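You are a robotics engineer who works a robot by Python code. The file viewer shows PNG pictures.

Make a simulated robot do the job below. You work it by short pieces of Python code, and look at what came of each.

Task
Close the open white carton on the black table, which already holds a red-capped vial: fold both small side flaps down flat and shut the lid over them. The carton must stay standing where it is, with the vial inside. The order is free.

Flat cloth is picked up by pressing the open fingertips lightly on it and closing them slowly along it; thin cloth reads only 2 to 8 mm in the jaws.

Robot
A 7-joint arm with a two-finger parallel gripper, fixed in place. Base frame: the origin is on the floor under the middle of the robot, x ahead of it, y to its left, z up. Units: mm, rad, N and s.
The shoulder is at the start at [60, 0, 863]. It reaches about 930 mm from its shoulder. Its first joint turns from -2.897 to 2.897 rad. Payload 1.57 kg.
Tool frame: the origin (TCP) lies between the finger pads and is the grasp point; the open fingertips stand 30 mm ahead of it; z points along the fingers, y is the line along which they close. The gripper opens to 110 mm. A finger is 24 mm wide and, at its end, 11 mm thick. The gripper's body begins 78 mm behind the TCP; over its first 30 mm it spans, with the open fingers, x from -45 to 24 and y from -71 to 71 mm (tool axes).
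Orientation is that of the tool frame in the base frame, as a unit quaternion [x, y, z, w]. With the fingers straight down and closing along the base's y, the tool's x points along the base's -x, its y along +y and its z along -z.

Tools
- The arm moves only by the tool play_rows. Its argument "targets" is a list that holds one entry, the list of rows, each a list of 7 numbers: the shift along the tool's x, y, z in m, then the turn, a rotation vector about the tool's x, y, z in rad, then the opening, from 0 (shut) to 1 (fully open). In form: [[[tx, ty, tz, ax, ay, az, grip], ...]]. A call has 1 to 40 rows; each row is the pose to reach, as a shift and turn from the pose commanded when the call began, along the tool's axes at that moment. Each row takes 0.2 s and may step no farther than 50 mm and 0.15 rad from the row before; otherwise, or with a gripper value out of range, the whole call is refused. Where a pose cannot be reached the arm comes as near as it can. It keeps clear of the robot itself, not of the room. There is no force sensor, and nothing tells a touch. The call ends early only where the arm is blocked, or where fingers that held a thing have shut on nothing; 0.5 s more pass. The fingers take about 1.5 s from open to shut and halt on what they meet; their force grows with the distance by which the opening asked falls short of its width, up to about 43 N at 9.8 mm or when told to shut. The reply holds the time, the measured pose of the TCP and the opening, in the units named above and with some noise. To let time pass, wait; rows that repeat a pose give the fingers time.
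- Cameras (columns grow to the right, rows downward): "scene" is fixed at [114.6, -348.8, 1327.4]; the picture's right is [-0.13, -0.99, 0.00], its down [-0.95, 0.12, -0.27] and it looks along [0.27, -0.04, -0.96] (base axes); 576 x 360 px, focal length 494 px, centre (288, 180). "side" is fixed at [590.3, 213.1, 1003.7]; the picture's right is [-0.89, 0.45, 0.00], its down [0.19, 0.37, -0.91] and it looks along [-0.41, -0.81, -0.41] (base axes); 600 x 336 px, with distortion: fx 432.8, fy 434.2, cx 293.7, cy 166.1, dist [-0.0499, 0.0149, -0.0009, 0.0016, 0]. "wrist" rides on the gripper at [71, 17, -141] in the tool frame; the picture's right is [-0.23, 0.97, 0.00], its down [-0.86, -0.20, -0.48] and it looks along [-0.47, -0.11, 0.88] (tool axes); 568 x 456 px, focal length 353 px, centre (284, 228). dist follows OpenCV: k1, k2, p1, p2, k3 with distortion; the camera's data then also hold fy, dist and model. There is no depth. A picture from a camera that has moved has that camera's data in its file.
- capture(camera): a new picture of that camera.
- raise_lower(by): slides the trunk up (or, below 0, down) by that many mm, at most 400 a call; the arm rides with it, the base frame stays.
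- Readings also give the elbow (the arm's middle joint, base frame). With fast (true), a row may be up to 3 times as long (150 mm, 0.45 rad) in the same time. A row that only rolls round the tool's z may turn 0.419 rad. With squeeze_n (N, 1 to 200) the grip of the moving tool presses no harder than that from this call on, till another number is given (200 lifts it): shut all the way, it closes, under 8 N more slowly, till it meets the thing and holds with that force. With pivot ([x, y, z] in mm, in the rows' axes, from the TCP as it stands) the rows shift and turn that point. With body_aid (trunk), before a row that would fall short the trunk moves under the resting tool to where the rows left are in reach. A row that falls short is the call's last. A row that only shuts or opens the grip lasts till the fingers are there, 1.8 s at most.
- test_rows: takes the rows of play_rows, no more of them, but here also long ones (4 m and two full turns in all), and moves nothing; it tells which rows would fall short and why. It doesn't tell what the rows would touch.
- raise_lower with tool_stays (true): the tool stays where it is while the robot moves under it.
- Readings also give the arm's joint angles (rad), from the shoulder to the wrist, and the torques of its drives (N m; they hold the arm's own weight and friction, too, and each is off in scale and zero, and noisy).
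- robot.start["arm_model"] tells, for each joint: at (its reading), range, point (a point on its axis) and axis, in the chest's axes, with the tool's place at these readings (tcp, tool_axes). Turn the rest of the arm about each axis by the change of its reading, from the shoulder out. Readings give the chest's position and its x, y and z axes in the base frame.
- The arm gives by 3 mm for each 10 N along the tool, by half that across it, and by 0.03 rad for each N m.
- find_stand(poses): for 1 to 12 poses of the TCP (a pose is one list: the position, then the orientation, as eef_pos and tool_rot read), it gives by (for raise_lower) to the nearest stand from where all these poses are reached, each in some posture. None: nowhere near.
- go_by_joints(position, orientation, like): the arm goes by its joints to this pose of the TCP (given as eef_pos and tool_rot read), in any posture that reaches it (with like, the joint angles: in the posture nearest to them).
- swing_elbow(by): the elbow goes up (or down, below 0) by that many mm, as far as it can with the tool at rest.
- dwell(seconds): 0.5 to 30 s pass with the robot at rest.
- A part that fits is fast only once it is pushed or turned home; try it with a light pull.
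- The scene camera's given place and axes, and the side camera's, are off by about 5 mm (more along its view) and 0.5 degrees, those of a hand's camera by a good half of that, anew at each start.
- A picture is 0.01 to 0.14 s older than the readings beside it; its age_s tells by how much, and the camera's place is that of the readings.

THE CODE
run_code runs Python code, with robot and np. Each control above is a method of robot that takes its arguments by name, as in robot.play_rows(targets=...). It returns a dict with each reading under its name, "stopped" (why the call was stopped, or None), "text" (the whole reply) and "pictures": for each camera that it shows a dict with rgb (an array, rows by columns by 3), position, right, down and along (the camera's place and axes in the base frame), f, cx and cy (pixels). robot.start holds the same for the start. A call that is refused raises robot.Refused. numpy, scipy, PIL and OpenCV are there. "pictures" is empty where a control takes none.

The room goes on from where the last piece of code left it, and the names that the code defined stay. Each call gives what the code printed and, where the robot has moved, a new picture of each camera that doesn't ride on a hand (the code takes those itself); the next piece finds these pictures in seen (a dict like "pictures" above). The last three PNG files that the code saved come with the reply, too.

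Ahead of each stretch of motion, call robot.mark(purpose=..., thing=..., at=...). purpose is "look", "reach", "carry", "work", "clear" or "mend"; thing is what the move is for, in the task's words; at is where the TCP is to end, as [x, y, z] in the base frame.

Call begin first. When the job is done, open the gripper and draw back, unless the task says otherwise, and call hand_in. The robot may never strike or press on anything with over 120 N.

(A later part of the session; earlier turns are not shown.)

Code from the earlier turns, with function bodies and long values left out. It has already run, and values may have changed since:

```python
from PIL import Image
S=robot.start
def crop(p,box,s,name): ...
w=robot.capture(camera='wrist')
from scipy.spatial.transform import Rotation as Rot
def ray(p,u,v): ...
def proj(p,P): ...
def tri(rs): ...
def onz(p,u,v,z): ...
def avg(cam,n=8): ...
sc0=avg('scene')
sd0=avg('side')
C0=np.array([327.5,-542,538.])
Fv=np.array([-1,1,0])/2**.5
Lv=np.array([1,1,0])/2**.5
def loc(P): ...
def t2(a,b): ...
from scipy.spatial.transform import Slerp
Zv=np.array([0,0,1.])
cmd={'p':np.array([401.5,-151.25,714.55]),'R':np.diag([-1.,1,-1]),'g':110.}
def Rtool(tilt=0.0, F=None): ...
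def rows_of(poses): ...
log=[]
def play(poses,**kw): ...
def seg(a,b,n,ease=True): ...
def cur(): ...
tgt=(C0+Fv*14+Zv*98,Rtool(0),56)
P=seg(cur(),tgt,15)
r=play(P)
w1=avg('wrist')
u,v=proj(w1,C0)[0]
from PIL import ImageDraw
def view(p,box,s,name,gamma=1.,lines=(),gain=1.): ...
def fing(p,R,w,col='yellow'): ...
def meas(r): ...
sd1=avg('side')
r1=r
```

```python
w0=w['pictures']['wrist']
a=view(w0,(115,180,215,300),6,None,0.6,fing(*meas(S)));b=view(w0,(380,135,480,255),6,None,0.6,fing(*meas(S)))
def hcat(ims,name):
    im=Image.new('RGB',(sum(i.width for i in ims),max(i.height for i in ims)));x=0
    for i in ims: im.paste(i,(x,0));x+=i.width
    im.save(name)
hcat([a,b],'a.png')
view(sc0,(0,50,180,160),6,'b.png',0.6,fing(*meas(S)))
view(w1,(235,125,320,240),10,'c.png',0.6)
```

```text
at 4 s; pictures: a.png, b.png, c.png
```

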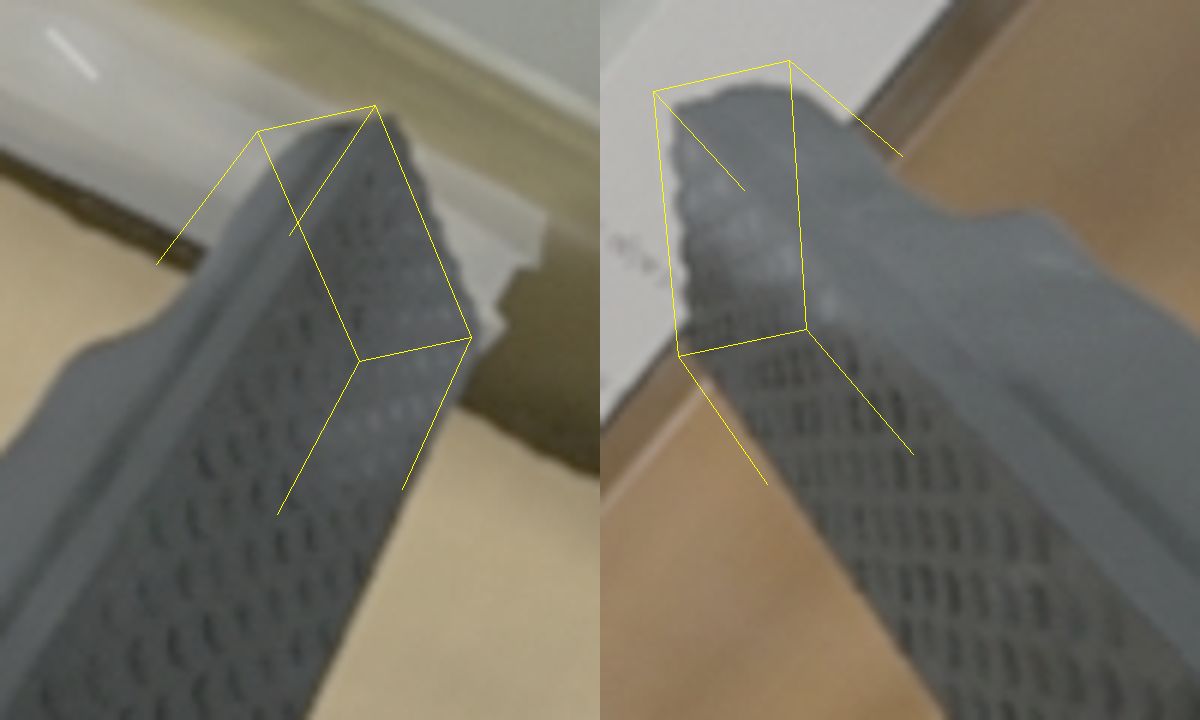

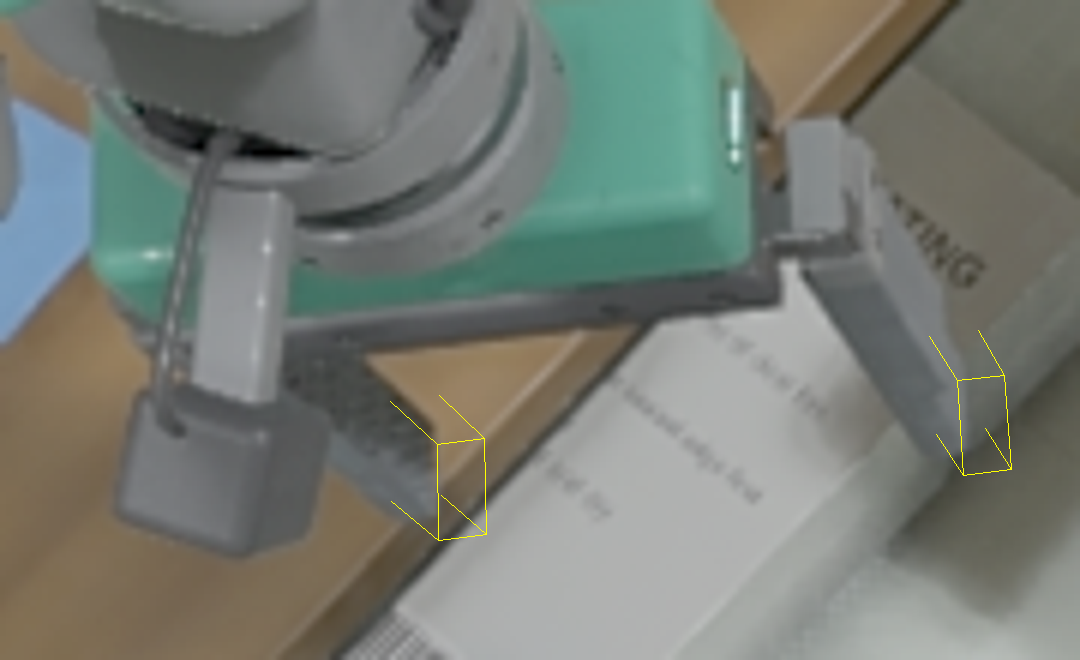

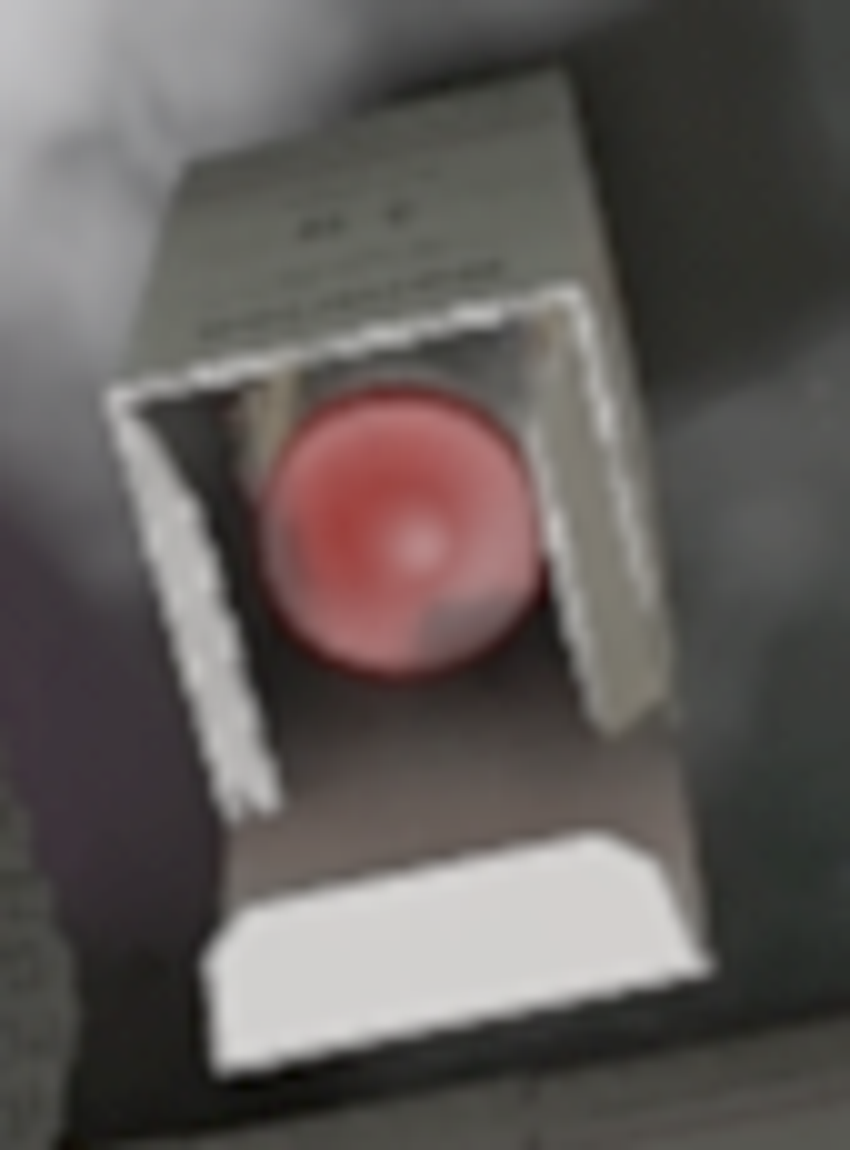

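```python
from scipy.optimize import least_squares
def adj(p,d):
    B=np.stack([p['right'],p['down'],p['along']],1)
    U,_,Vt=np.linalg.svd(B);B=U@Vt
    q=dict(p);q['position']=np.array(p['position'])+B@d[:3]
    B=B@Rot.from_rotvec(d[3:6]).as_matrix()
    q['right'],q['down'],q['along']=B.T;return q
names='cx cy zt yaw W D H la ll ta tl fL fR fl fi bi hw ch'.split()
m0=dict(cx=325,cy=-545,zt=533,yaw=0,W=35,D=35,H=65,la=1.65,ll=34,ta=1.57,tl=12,fL=1.3,fR=1.3,fl=14,fi=5,bi=2,hw=11,ch=4)
def frame(m):
    Rz=Rot.from_rotvec([0,0,m['yaw']]).as_matrix()
    return np.array([m['cx'],m['cy'],m['zt']]),Rz@Fv,Rz@Lv
def model(m):
    C,F,L=frame(m);o={}
    for n,s in(('L',1),('R',-1)):
        e=L*s*m['W']/2
        o['FT'+n]=C+F*m['D']/2+e;o['BT'+n]=C-F*m['D']/2+e
        o['FB'+n]=o['FT'+n]-Zv*m['H'];o['BB'+n]=o['BT'+n]-Zv*m['H']
        o['L'+n]=o['BT'+n]+m['ll']*(F*np.cos(m['la'])+Zv*np.sin(m['la']))
        a=m['la']-m['ta']
        o['T'+n]=o['L'+n]+m['tl']*(F*np.cos(a)+Zv*np.sin(a))-L*s*m['ch']
        f=m['fl']*(-L*s*np.cos(m['f'+n])+Zv*np.sin(m['f'+n]))
        o['fF'+n]=o['FT'+n]-F*m['fi']+f;o['fB'+n]=o['BT'+n]+F*m['bi']+f
    return o
def wire(m,col='cyan'):
    o=model(m);ls=['FTL FTR BTR BTL FTL FBL FBR FTR','FBL BBL BTL','BTL LL LR BTR','LL TL TR LR','FTL fFL fBL BTL','FTR fFR fBR BTR']
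    return [([o[k] for k in l.split()],col) for l in ls]
obs=[];fobs=[]
def add(cam,p,org,s,d,sig=.5,over=None):
    for k,v in d.items(): obs.append((cam,p,k,np.array(org)+np.array(v[:2])/s,v[2] if len(v)>2 else sig))
def addf(cam,p,r,org,s,d,sig=.7):
    for k,v in d.items(): fobs.append((cam,p,meas(r),k,np.array(org)+np.array(v)/s,sig))
add('wrist',w1,(235,125),10,dict(FTL=(582,284),FTR=(104,393),FBL=(565,66),FBR=(188,163),LL=(714,968),LR=(215,1080),BTL=(668,690,2),BTR=(228,812,2),TL=(603,830),TR=(245,908),fFL=(530,415,1),fBL=(603,735,1),fFR=(200,500,1),fBR=(283,805,1)))
add('scene',sc0,(360,145),18,dict(FTL=(192,552),FTR=(500,775),FBL=(88,728),FBR=(380,945),LL=(522,108),LR=(860,350),fBR=(678,462,1),TL=(495,255,1),TR=(738,420,1)))
add('side',sd0,(220,186),16,dict(FTL=(412,492),FTR=(517,368),FBL=(437,918),FBR=(538,780),BBL=(197,882),BTL=(165,455),LL=(130,213),LR=(262,100,1.5),fBL=(210,372),fFL=(375,392,1),fFR=(435,288,1),TL=(205,218,1),TR=(303,125,1)))
addf('wrist',w0,S,(115,180),6,{(1,-1):(393,115),(-1,-1):(482,335)})
addf('wrist',w0,S,(380,135),6,{(1,1):(72,106),(-1,1):(86,345)})
addf('wrist',w1,r1,(170,120),5,{(1,-1):(300,337),(-1,-1):(364,515),(1,1):(838,210)},1)
addf('side',sd1,r1,(212,160),11,{(-1,-1):(378,162),(1,-1):(480,178)})
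addf('side',sd0,S,(250,220),10,{(-1,-1):(178,250),(1,-1):(335,205)},1.2)
addf('scene',sc0,S,(0,50),6,{(-1,1):(435,425),(1,1):(437,520),(1,-1):(930,462)},1.5)
cams=['wrist','scene','side']
def unpack(x): return dict(zip(names,x)),{c:x[len(names)+6*i:len(names)+6*i+6] for i,c in enumerate(cams)}
def res(x):
    m,cd=unpack(x);o=model(m);out=[]
    for cam,p,k,uv,s in obs: out+=list((proj(adj(p,cd[cam]),o[k])[0]-uv)/s)
    for cam,p,(P,R,wd),k,uv,s in fobs: out+=list((proj(adj(p,cd[cam]),P+R@np.array([k[0]*m['hw'],k[1]*wd/2,30]))[0]-uv)/s)
    for c in cams:
        f=.55 if c=='wrist' else 1
        out+=list(cd[c]/(f*np.array([4,4,7,.007,.007,.007])))
    return np.array(out)
x0=np.r_[[m0[k] for k in names],np.zeros(18)]
def fit(x0):
    so=least_squares(res,x0,x_scale='jac',loss='soft_l1');m,cd=unpack(so.x)
    sg=np.sqrt(np.diag(np.linalg.inv(so.jac.T@so.jac)))
    print('rms',np.sqrt(np.mean(so.fun**2)));print({k:(round(float(m[k]),3),round(float(s),2)) for k,s in zip(names,sg)})
    for c in cams: print(c,cd[c][:3],cd[c][3:]*1000)
    return so.x,m,cd
x1,m,cd=fit(x0)
view(adj(w1,cd['wrist']),(170,120,410,290),5,'a.png',0.55,fing(*meas(r1))+wire(m))
view(adj(sd1,cd['side']),(212,160,282,250),11,'b.png',0.7,fing(*meas(r1))+wire(m))
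```

```text
rms 0.7622125205050295
{'cx': (324.463, 0.59), 'cy': (-556.249, 0.78), 'zt': (523.977, 1.59), 'yaw': (0.003, 0.01), 'W': (35.953, 0.41), 'D': (34.923, 0.89), 'H': (67.014, 1.06), 'la': (1.675, 0.03), 'll': (36.506, 1.28), 'ta': (1.798, 0.15), 'tl': (11.694, 0.71), 'fL': (1.121, 0.08), 'fR': (1.069, 0.06), 'fl': (12.354, 1.29), 'fi': (5.851, 0.79), 'bi': (4.389, 1.12), 'hw': (11.007, 0.22), 'ch': (5.353, 0.31)}
wrist [-0.97  0.52 -0.31] [ 3.27 -2.69  0.  ]
scene [ 0.73 -0.1  -0.59] [-2.75 13.53 -3.92]
side [1.45 0.62 0.93] [-6.11  0.21  3.41]
at 4 s; pictures: a.png, b.png
```

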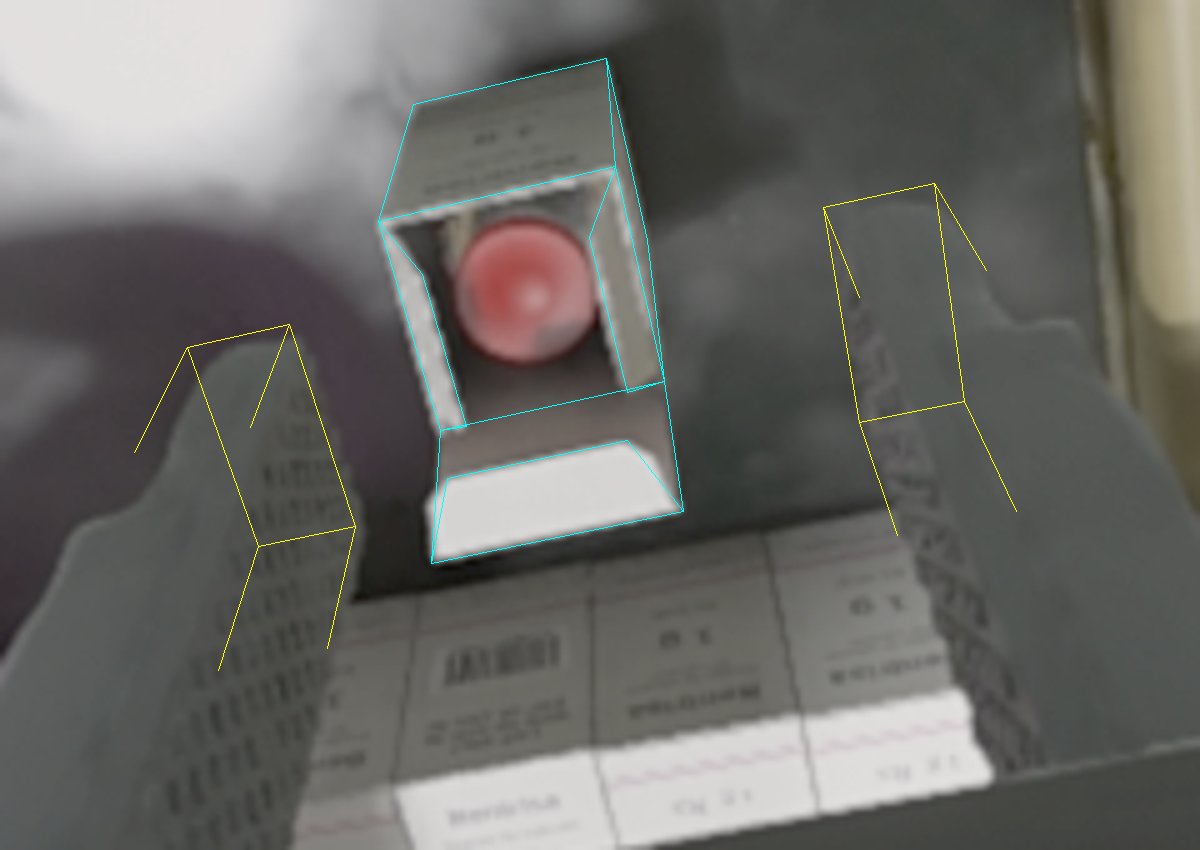

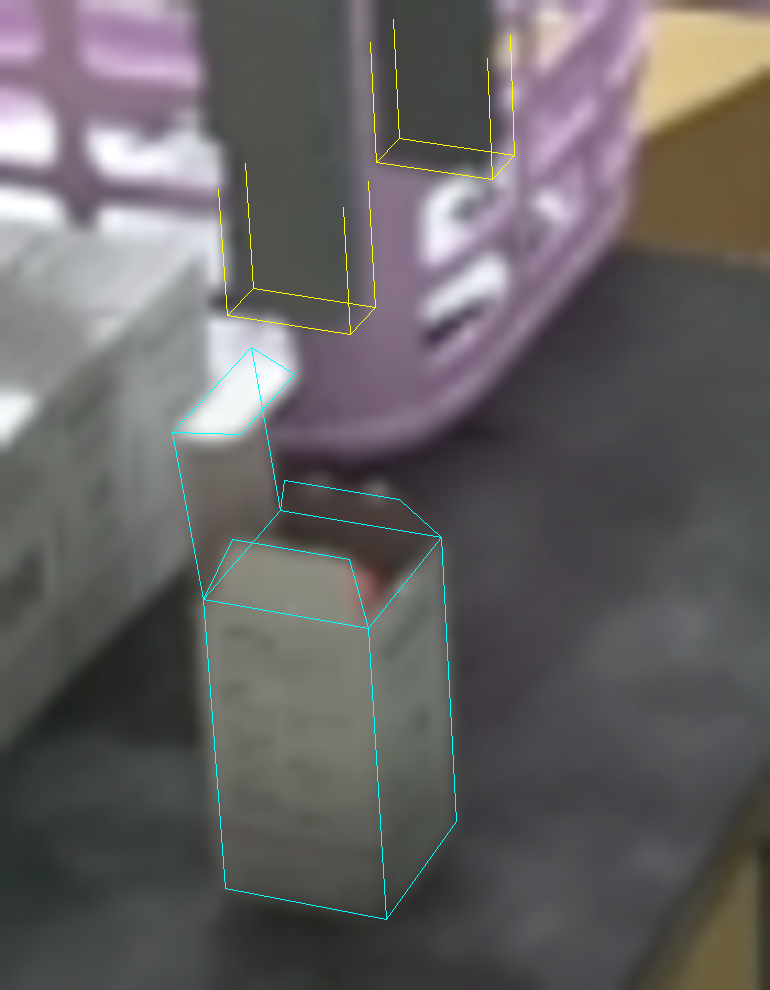

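```python
C,F,L=frame(m)
def loc(P): d=P-C; return np.array([d@F,d@L,d[2]])
scA=adj(sc0,cd['scene']);sdA=adj(sd0,cd['side'])
P,e=tri([ray(scA,288+565/3,520/3),ray(sdA,80+660/4,90+178/4)]);print('rim',loc(P),e)
rim=[loc(onz(scA,288+a/3,b/3,P[2])) for a,b in[(548,520),(560,460),(600,400),(700,250)]];print(rim)
P,e=tri([ray(scA,360+457/18,145+537/18),ray(adj(w1,cd['wrist']),235+40.3,125+53.2)]);print('cap',loc(P),e)
for z in(0,-4,-8,-12): print(z,loc(onz(adj(w1,cd['wrist']),235+40.3,125+53.2,C[2]+z)),loc(onz(sdA,220+405/16,186+412/16,C[2]+z)))
def tip(f,l,h,g,tilt=0.,xo=0.):
    R=Rtool(tilt,F);return (C+F*f+L*l+Zv*h-R@np.array([xo,0,30]),R,g)
assert max(q[1] for q in rim)<-76
tgt=tip(4,0,11,42,0.07)
robot.mark(purpose='reach',thing='side flaps of the carton',at=[float(v) for v in tgt[0]])
r2=play(seg(cur(),tgt,7))
w2=avg('wrist');sd2=avg('side');sc2=avg('scene')
view(adj(w2,cd['wrist']),(200,130,380,300),6,'a.png',0.55,fing(*meas(r2))+wire(m))
view(w2,(230,140,350,290),8,'c.png',0.55)
hcat([view(adj(sd2,cd['side']),(218,185,268,250),12,None,0.7,ls) for ls in([],fing(*meas(r2))+wire(m))],'b.png')
```

```text
rim [ -28.41 -101.18  137.29] [np.float64(0.12130191624732271), np.float64(0.12130191624725521)]
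[array([-23.63, -94.78, 137.29]), array([-52.61, -83.61, 137.29]), array([-90.57, -82.93, 137.29]), array([-189.59,  -81.15,  137.29])]
cap [-0.65 -0.06 -7.04] [np.float64(0.00023952107289868278), np.float64(0.0002395210730322286)]
0 [1.86 0.7  0.  ] [ 8.22 -2.1   0.  ]
-4 [ 0.43  0.27 -4.  ] [ 5.32 -8.24 -4.  ]
-8 [-0.99 -0.17 -8.  ] [  2.43 -14.37  -8.  ]
-12 [ -2.41  -0.6  -12.  ] [ -0.47 -20.5  -12.  ]
stopped None t 5.6 pos [320.8, -553.6, 564.3] err [ 0.66 -1.65 -0.6 ] roterr mrad [ 0.9   0.39 -0.12] w 42.2
   q [1.145, 0.826, 0.356, 1.018, -0.038, 0.876, -0.33] tau [0.52, -23.08, -14.18, -7.24, -0.05, -0.15, -0.18] chest [0.4, 0.1, 863.3]
at 6 s; pictures: scene, side, a.png, c.png, b.png
```

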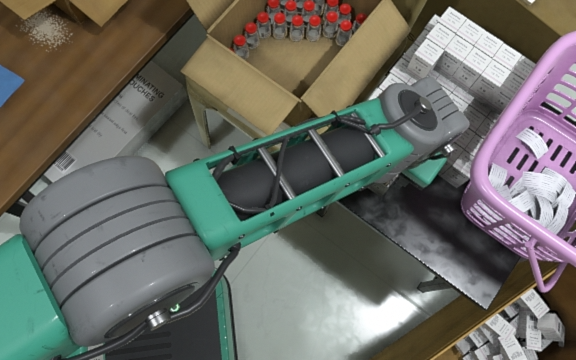

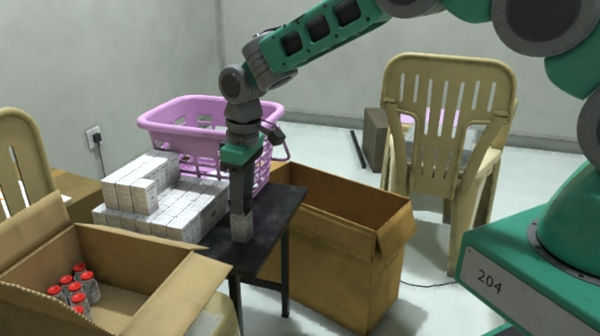

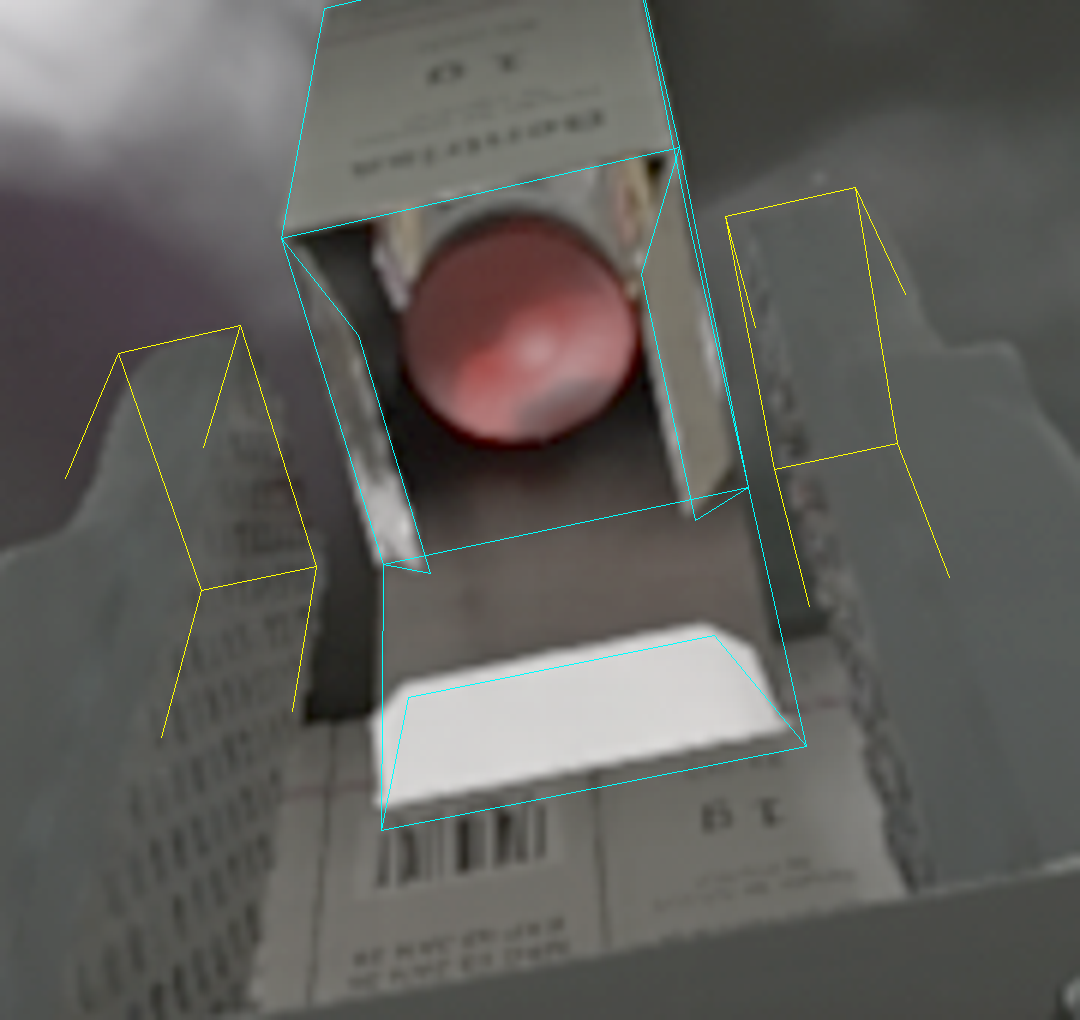

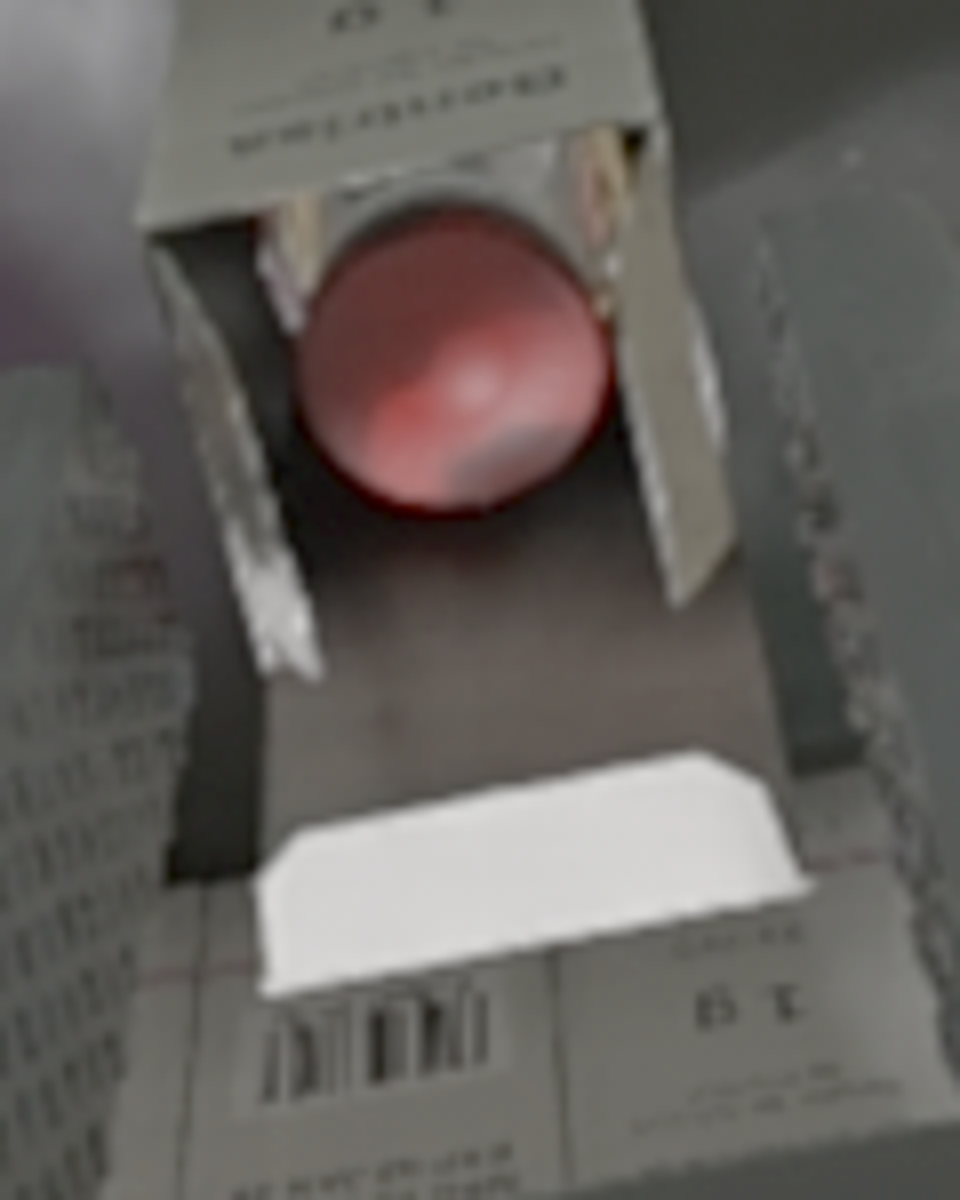

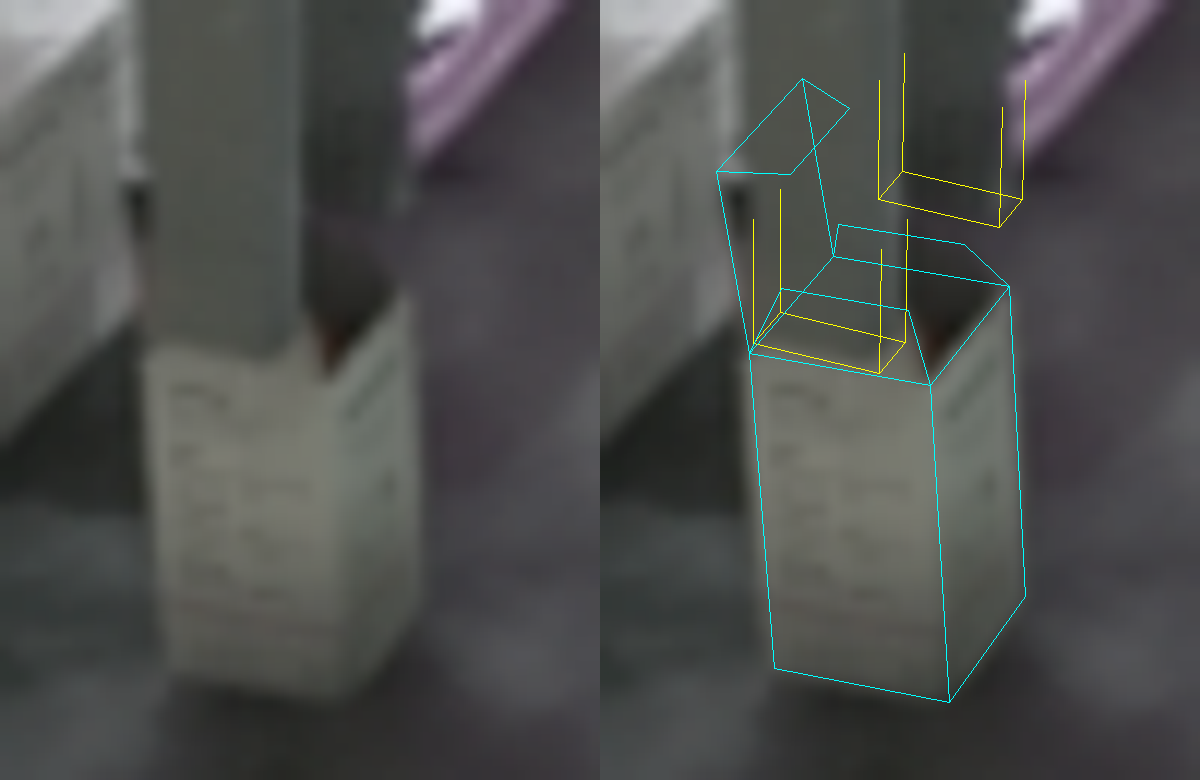

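```python
add('wrist',w2,(230,140),8,dict(FTL=(660,112),FTR=(135,224),LL=(815,887),LR=(263,998),BTL=(745,555,2),BTR=(262,672,1.5),TL=(700,750),TR=(298,832),fFL=(612,262,1),fBL=(675,608,.7),fFR=(222,345,1.5),fBR=(325,678,.7)))
addf('wrist',w2,r2,(230,140),8,{(1,-1):(85,365),(-1,-1):(195,660),(1,1):(752,222)},1)
x1,m,cd=fit(x1)
C,F,L=frame(m)
for k,v in model(m).items(): print(k,loc(v))
P,e=tri([ray(adj(w2,cd['wrist']),230+455/8,140+362/8),ray(adj(w1,cd['wrist']),235+40.3,125+53.2)]);print('cap',loc(P),e)
def tipm(r):
    p,R,wd=meas(r);return loc(p+R@[0,0,30])
print(tipm(r2))
for i in range(4):
    q=robot.capture(camera='wrist');print(q['pictures']['wrist']['position'],q.keys())
view(adj(w2,cd['wrist']),(200,100,380,280),6,'a.png',0.55,fing(*meas(r2))+wire(m))
```

```text
rms 0.8449869743358666
{'cx': (324.012, 0.58), 'cy': (-556.938, 0.74), 'zt': (521.753, 1.66), 'yaw': (-0.004, 0.01), 'W': (36.105, 0.37), 'D': (35.31, 0.72), 'H': (67.946, 1.08), 'la': (1.699, 0.03), 'll': (34.882, 1.15), 'ta': (1.751, 0.1), 'tl': (11.731, 0.72), 'fL': (1.117, 0.06), 'fR': (1.078, 0.05), 'fl': (12.152, 1.24), 'fi': (5.553, 0.68), 'bi': (4.098, 0.98), 'hw': (11.034, 0.2), 'ch': (5.309, 0.21)}
wrist [-0.57  1.76 -0.88] [ 9.29 -6.49 -0.2 ]
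scene [ 1.46 -0.07 -1.5 ] [-3.56 12.8  -1.98]
side [ 1.07 -1.51 -1.82] [-9.54  0.85  0.75]
FTL [17.66 18.05  0.  ]
BTL [-17.66  18.05   0.  ]
FBL [ 17.66  18.05 -67.95]
BBL [-17.66  18.05 -67.95]
LL [-22.13  18.05  34.59]
TL [-10.41  12.74  33.99]
fFL [12.1  12.73 10.92]
fBL [-13.56  12.73  10.92]
FTR [ 17.66 -18.05   0.  ]
BTR [-17.66 -18.05   0.  ]
FBR [ 17.66 -18.05 -67.95]
BBR [-17.66 -18.05 -67.95]
LR [-22.13 -18.05  34.59]
TR [-10.41 -12.74  33.99]
fFR [ 12.1  -12.31  10.71]
fBR [-13.56 -12.31  10.71]
cap [-0.85  0.05 -7.98] [np.float64(0.16822218491209265), np.float64(0.16822218491200625)]
[ 2.56  0.1  12.62]
[ 275.5 -483.8  698.7] dict_keys(['stopped', 'text', 'taken', 'pictures'])
[ 275.5 -483.8  698.7] dict_keys(['stopped', 'text', 'taken', 'pictures'])
[ 275.5 -483.8  698.7] dict_keys(['stopped', 'text', 'taken', 'pictures'])
[ 275.5 -483.8  698.7] dict_keys(['stopped', 'text', 'taken', 'pictures'])
at 6 s; pictures: a.png
```

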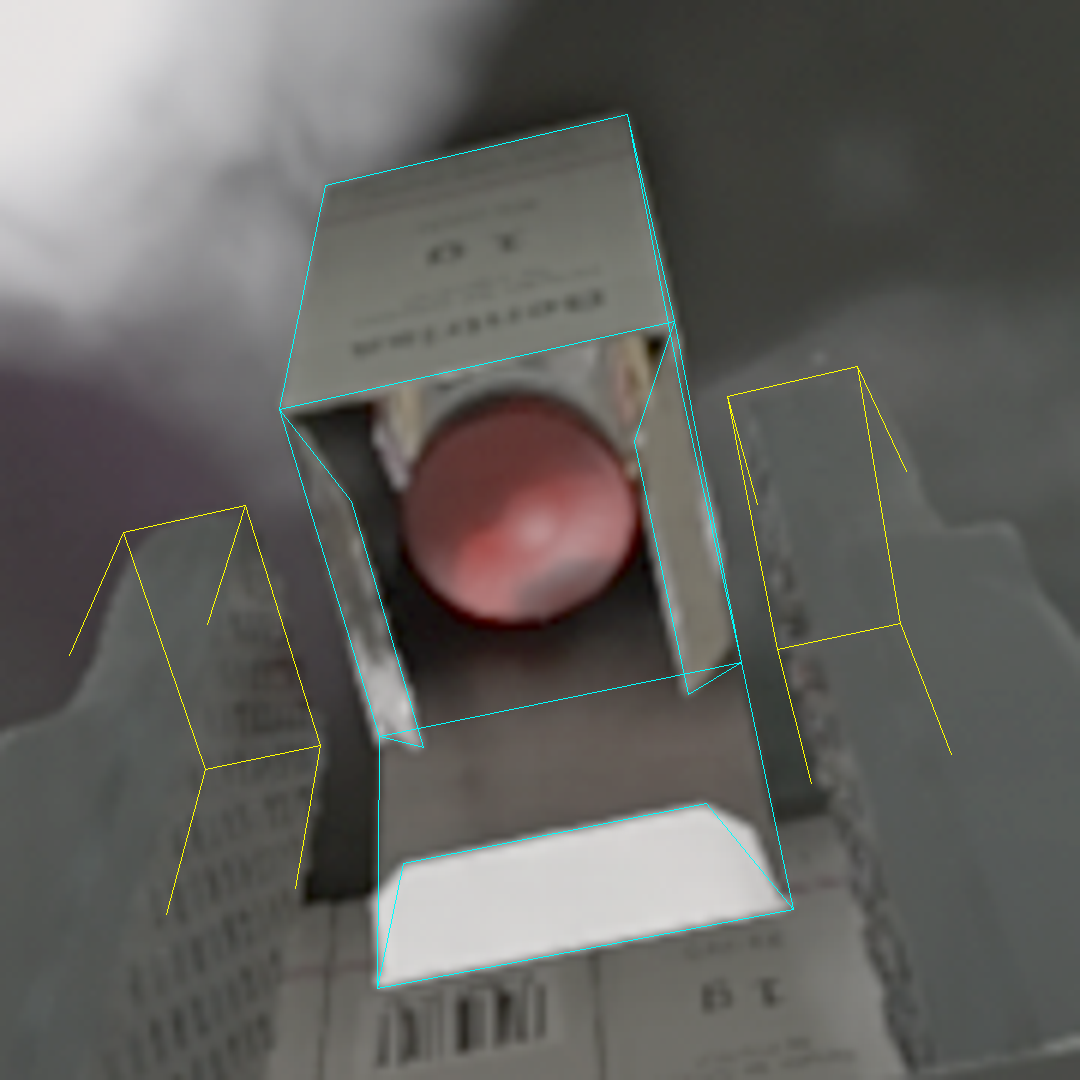

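```python
P=[tip(4,.5,h,g,.06) for h,g in[(11,36),(9,30),(7.5,25),(6.5,20),(5.5,16),(5,13),(4,13)]]
robot.mark(purpose='work',thing='both small side flaps',at=[float(v) for v in P[-1][0]])
r3=play(P);print(tipm(r3))
def look(r,mm=None):
    global wl,sl
    wl=avg('wrist');sl=avg('side');mm=mm or m
    hcat([view(adj(wl,cd['wrist']),(215,105,365,300),4,None,0.55,ls) for ls in([],fing(*meas(r))+wire(mm))],'a.png')
    hcat([view(adj(sl,cd['side']),(218,185,268,250),12,None,0.7,ls) for ls in([],fing(*meas(r))+wire(mm))],'b.png')
    return wl,sl
w3,sd3=look(r3)
view(w3,(230,140,350,260),8,'c.png',0.55)
```

```text
stopped None t 7.6 pos [320.8, -551.7, 555.2] err [ 0.52  0.77 -0.5 ] roterr mrad [2.27 2.73 1.24] w 12.7
   q [1.14, 0.852, 0.353, 1.0, -0.028, 0.883, -0.328] tau [0.23, -23.08, -14.27, -7.04, -0.02, 0.06, -0.18] chest [0.4, 0.2, 863.3]
[4.29 1.4  3.5 ]
at 8 s; pictures: scene, side, a.png, b.png, c.png
```

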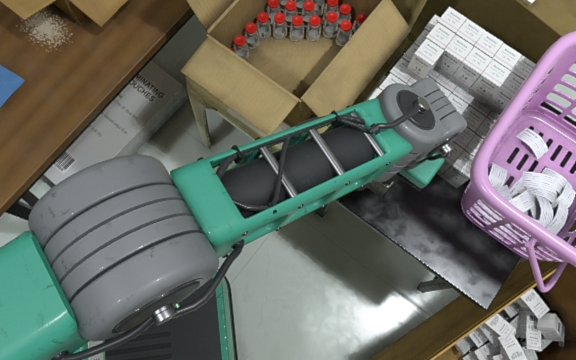

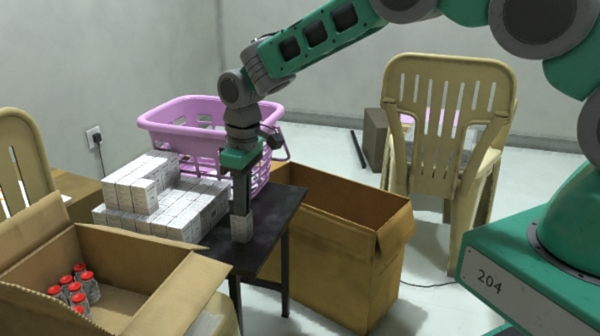

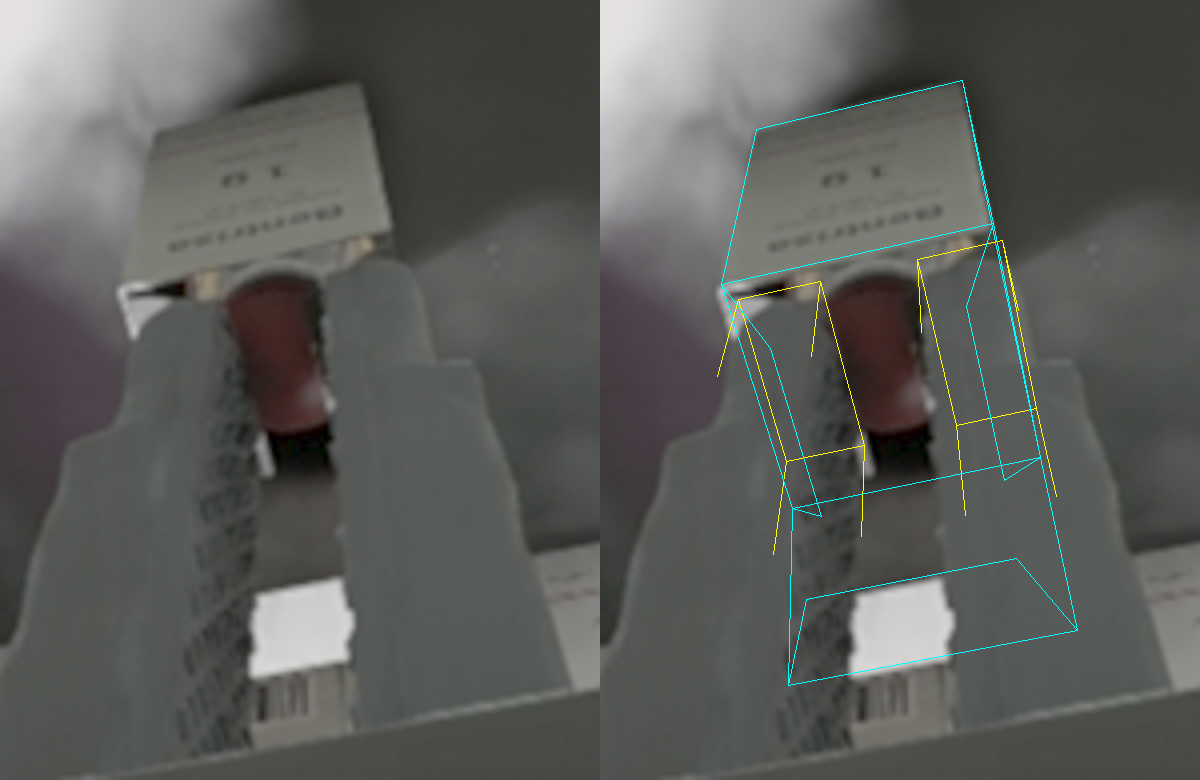

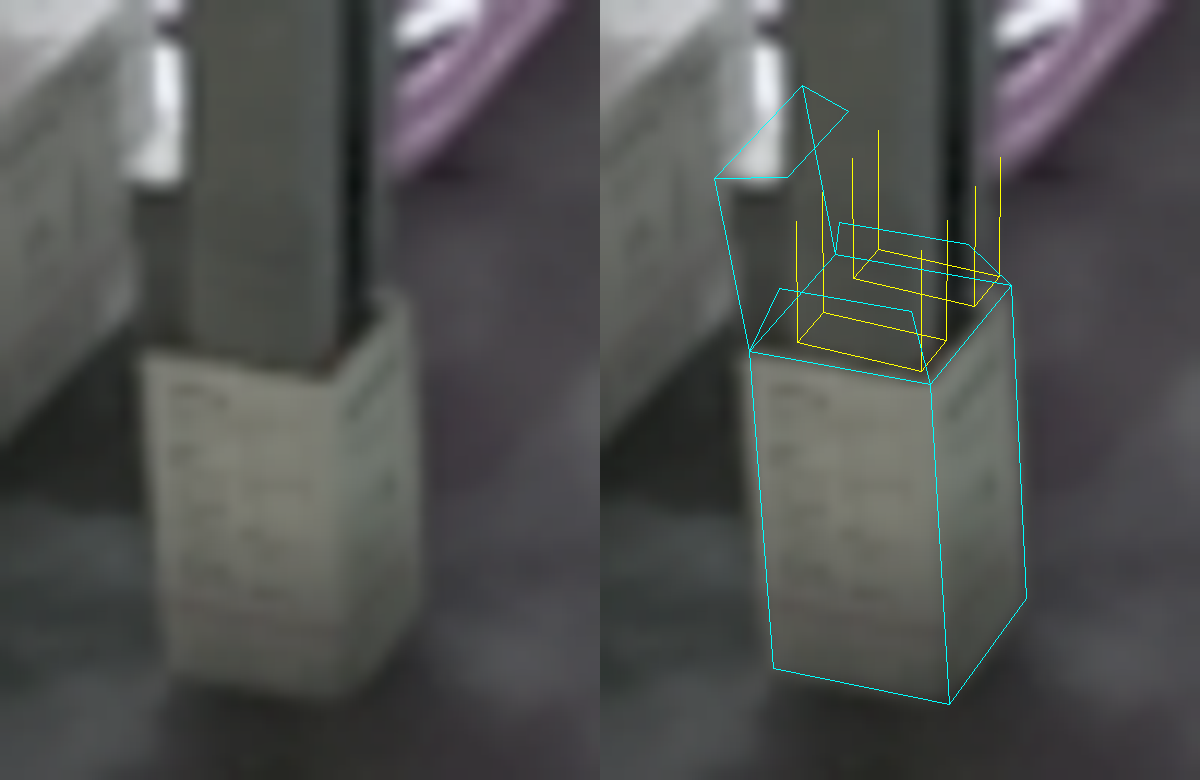

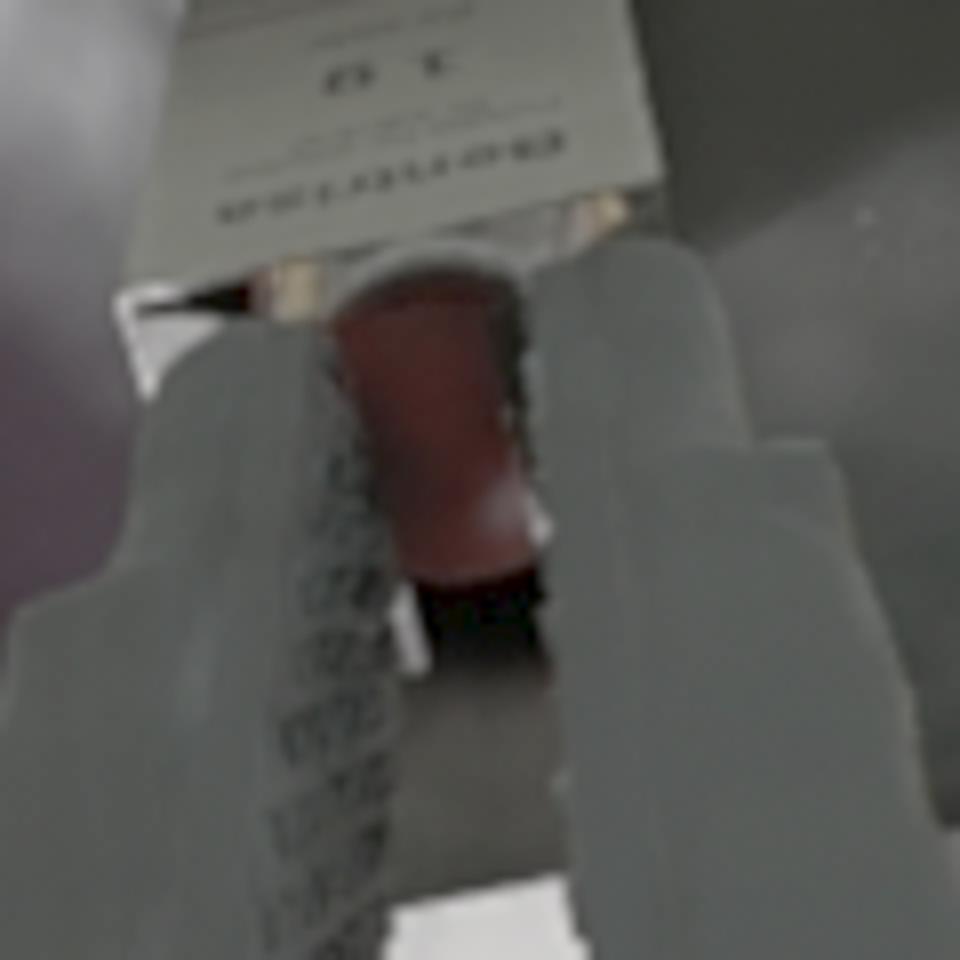

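```python
def onF(p,u,v,f):
    o,d=ray(p,u,v);t=(f-(o-C)@F)/(d@F);return loc(o+t*d)
wa=adj(w3,cd['wrist'])
print(onF(wa,230+428/8,140+670/8,-13.56), loc(onz(wa,230+113/8,140+295/8,C[2])),loc(onz(wa,230+665/8,140+175/8,C[2])))
P=[tip(3.5,.2,h,g,.04) for h,g in[(3,7),(2,3),(.8,3),(-.5,3)]]
robot.mark(purpose='work',thing='both small side flaps',at=[float(v) for v in P[-1][0]])
r4=play(P);print(tipm(r4))
w4,sd4=look(r4)
view(w4,(230,140,350,260),8,'c.png',0.55)
```

```text
[-13.56  -5.03   2.48] [ 17.47 -18.8    0.  ] [17.18 17.85  0.  ]
stopped None t 8.6 pos [322.1, -553.6, 552.0] err [ 1.25 -0.14  0.77] roterr mrad [-3.58 -1.84 -0.62] w 3.2
   q [1.14, 0.878, 0.342, 0.976, -0.024, 0.904, -0.332] tau [0.36, -22.16, -13.5, -6.98, 0.0, -0.21, -0.15] chest [0.4, 0.3, 863.4]
[2.4  0.96 0.28]
at 9 s; pictures: scene, side, a.png, b.png, c.png
```

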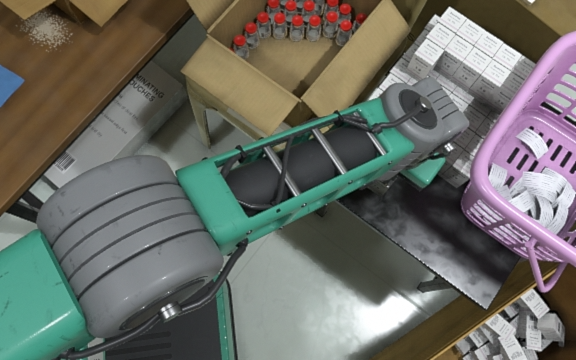

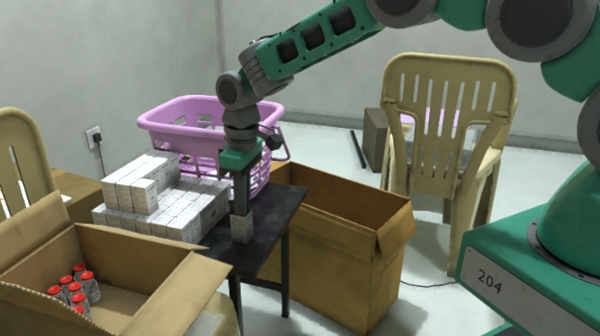

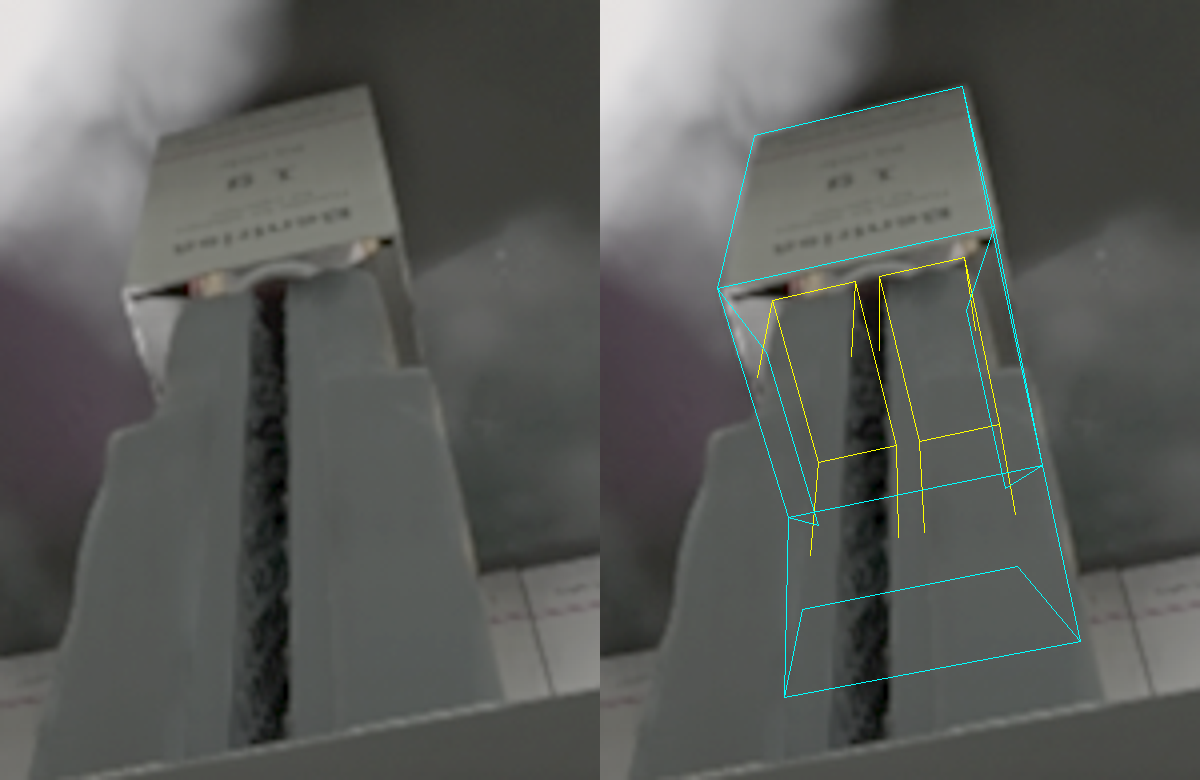

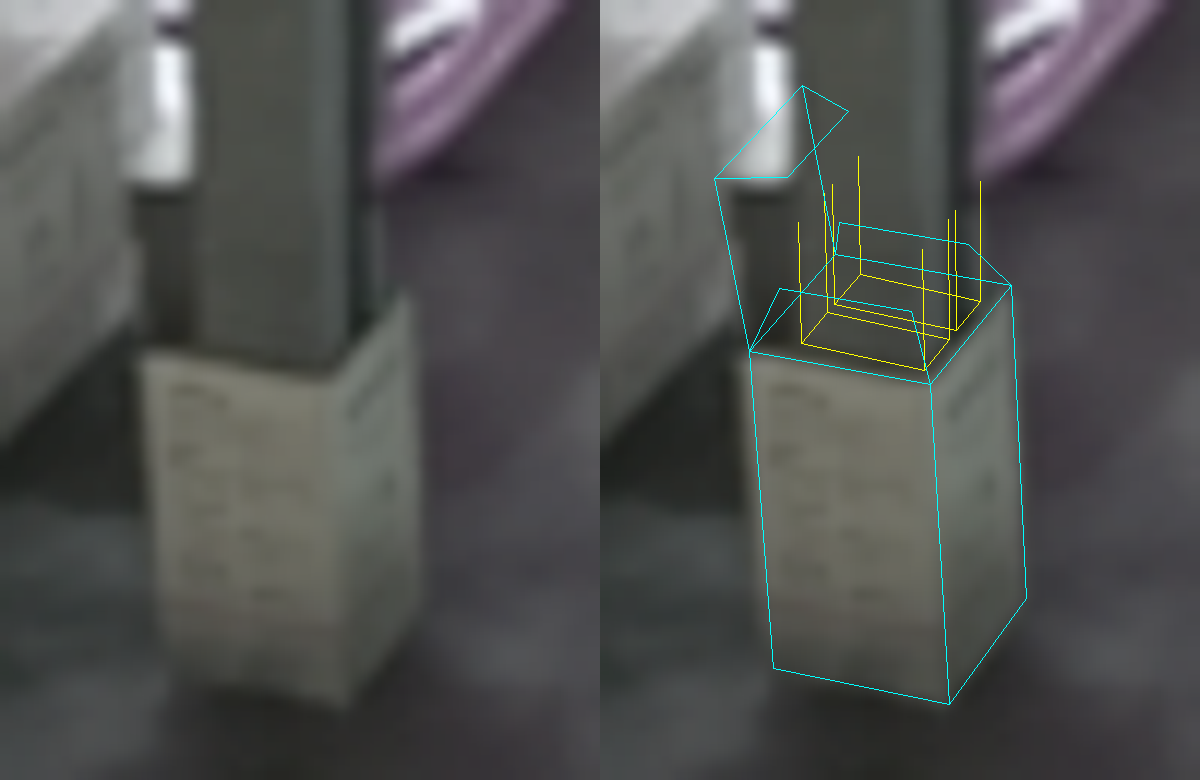

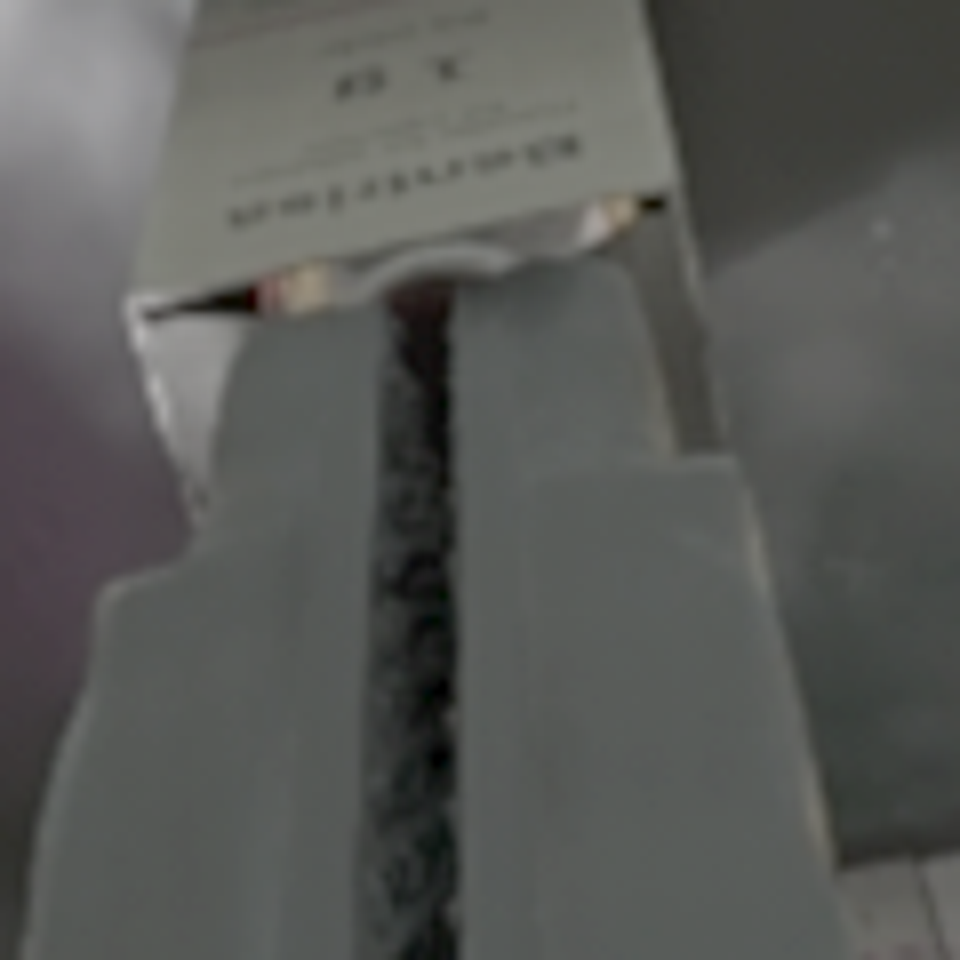

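```python
P=[tip(3.3,.4,h,3,.04) for h in[-1.8,-3]]
robot.mark(purpose='work',thing='both small side flaps',at=[float(v) for v in P[-1][0]])
r5=play(P);print(tipm(r5))
w5,sd5=look(r5)
view(w5,(230,140,350,260),8,'c.png',0.55)
```

```text
stopped None t 9.1 pos [322.2, -553.8, 551.8] err [ 1.07 -0.34  3.07] roterr mrad [-3.58 -1.84 -0.62] w 3.2
   q [1.14, 0.881, 0.342, 0.972, -0.024, 0.904, -0.332] tau [0.42, -19.95, -12.16, -6.19, 0.12, -0.35, -0.18] chest [0.2, 0.5, 863.4]
[2.19 0.89 0.08]
at 9 s; pictures: scene, side, a.png, b.png, c.png
```

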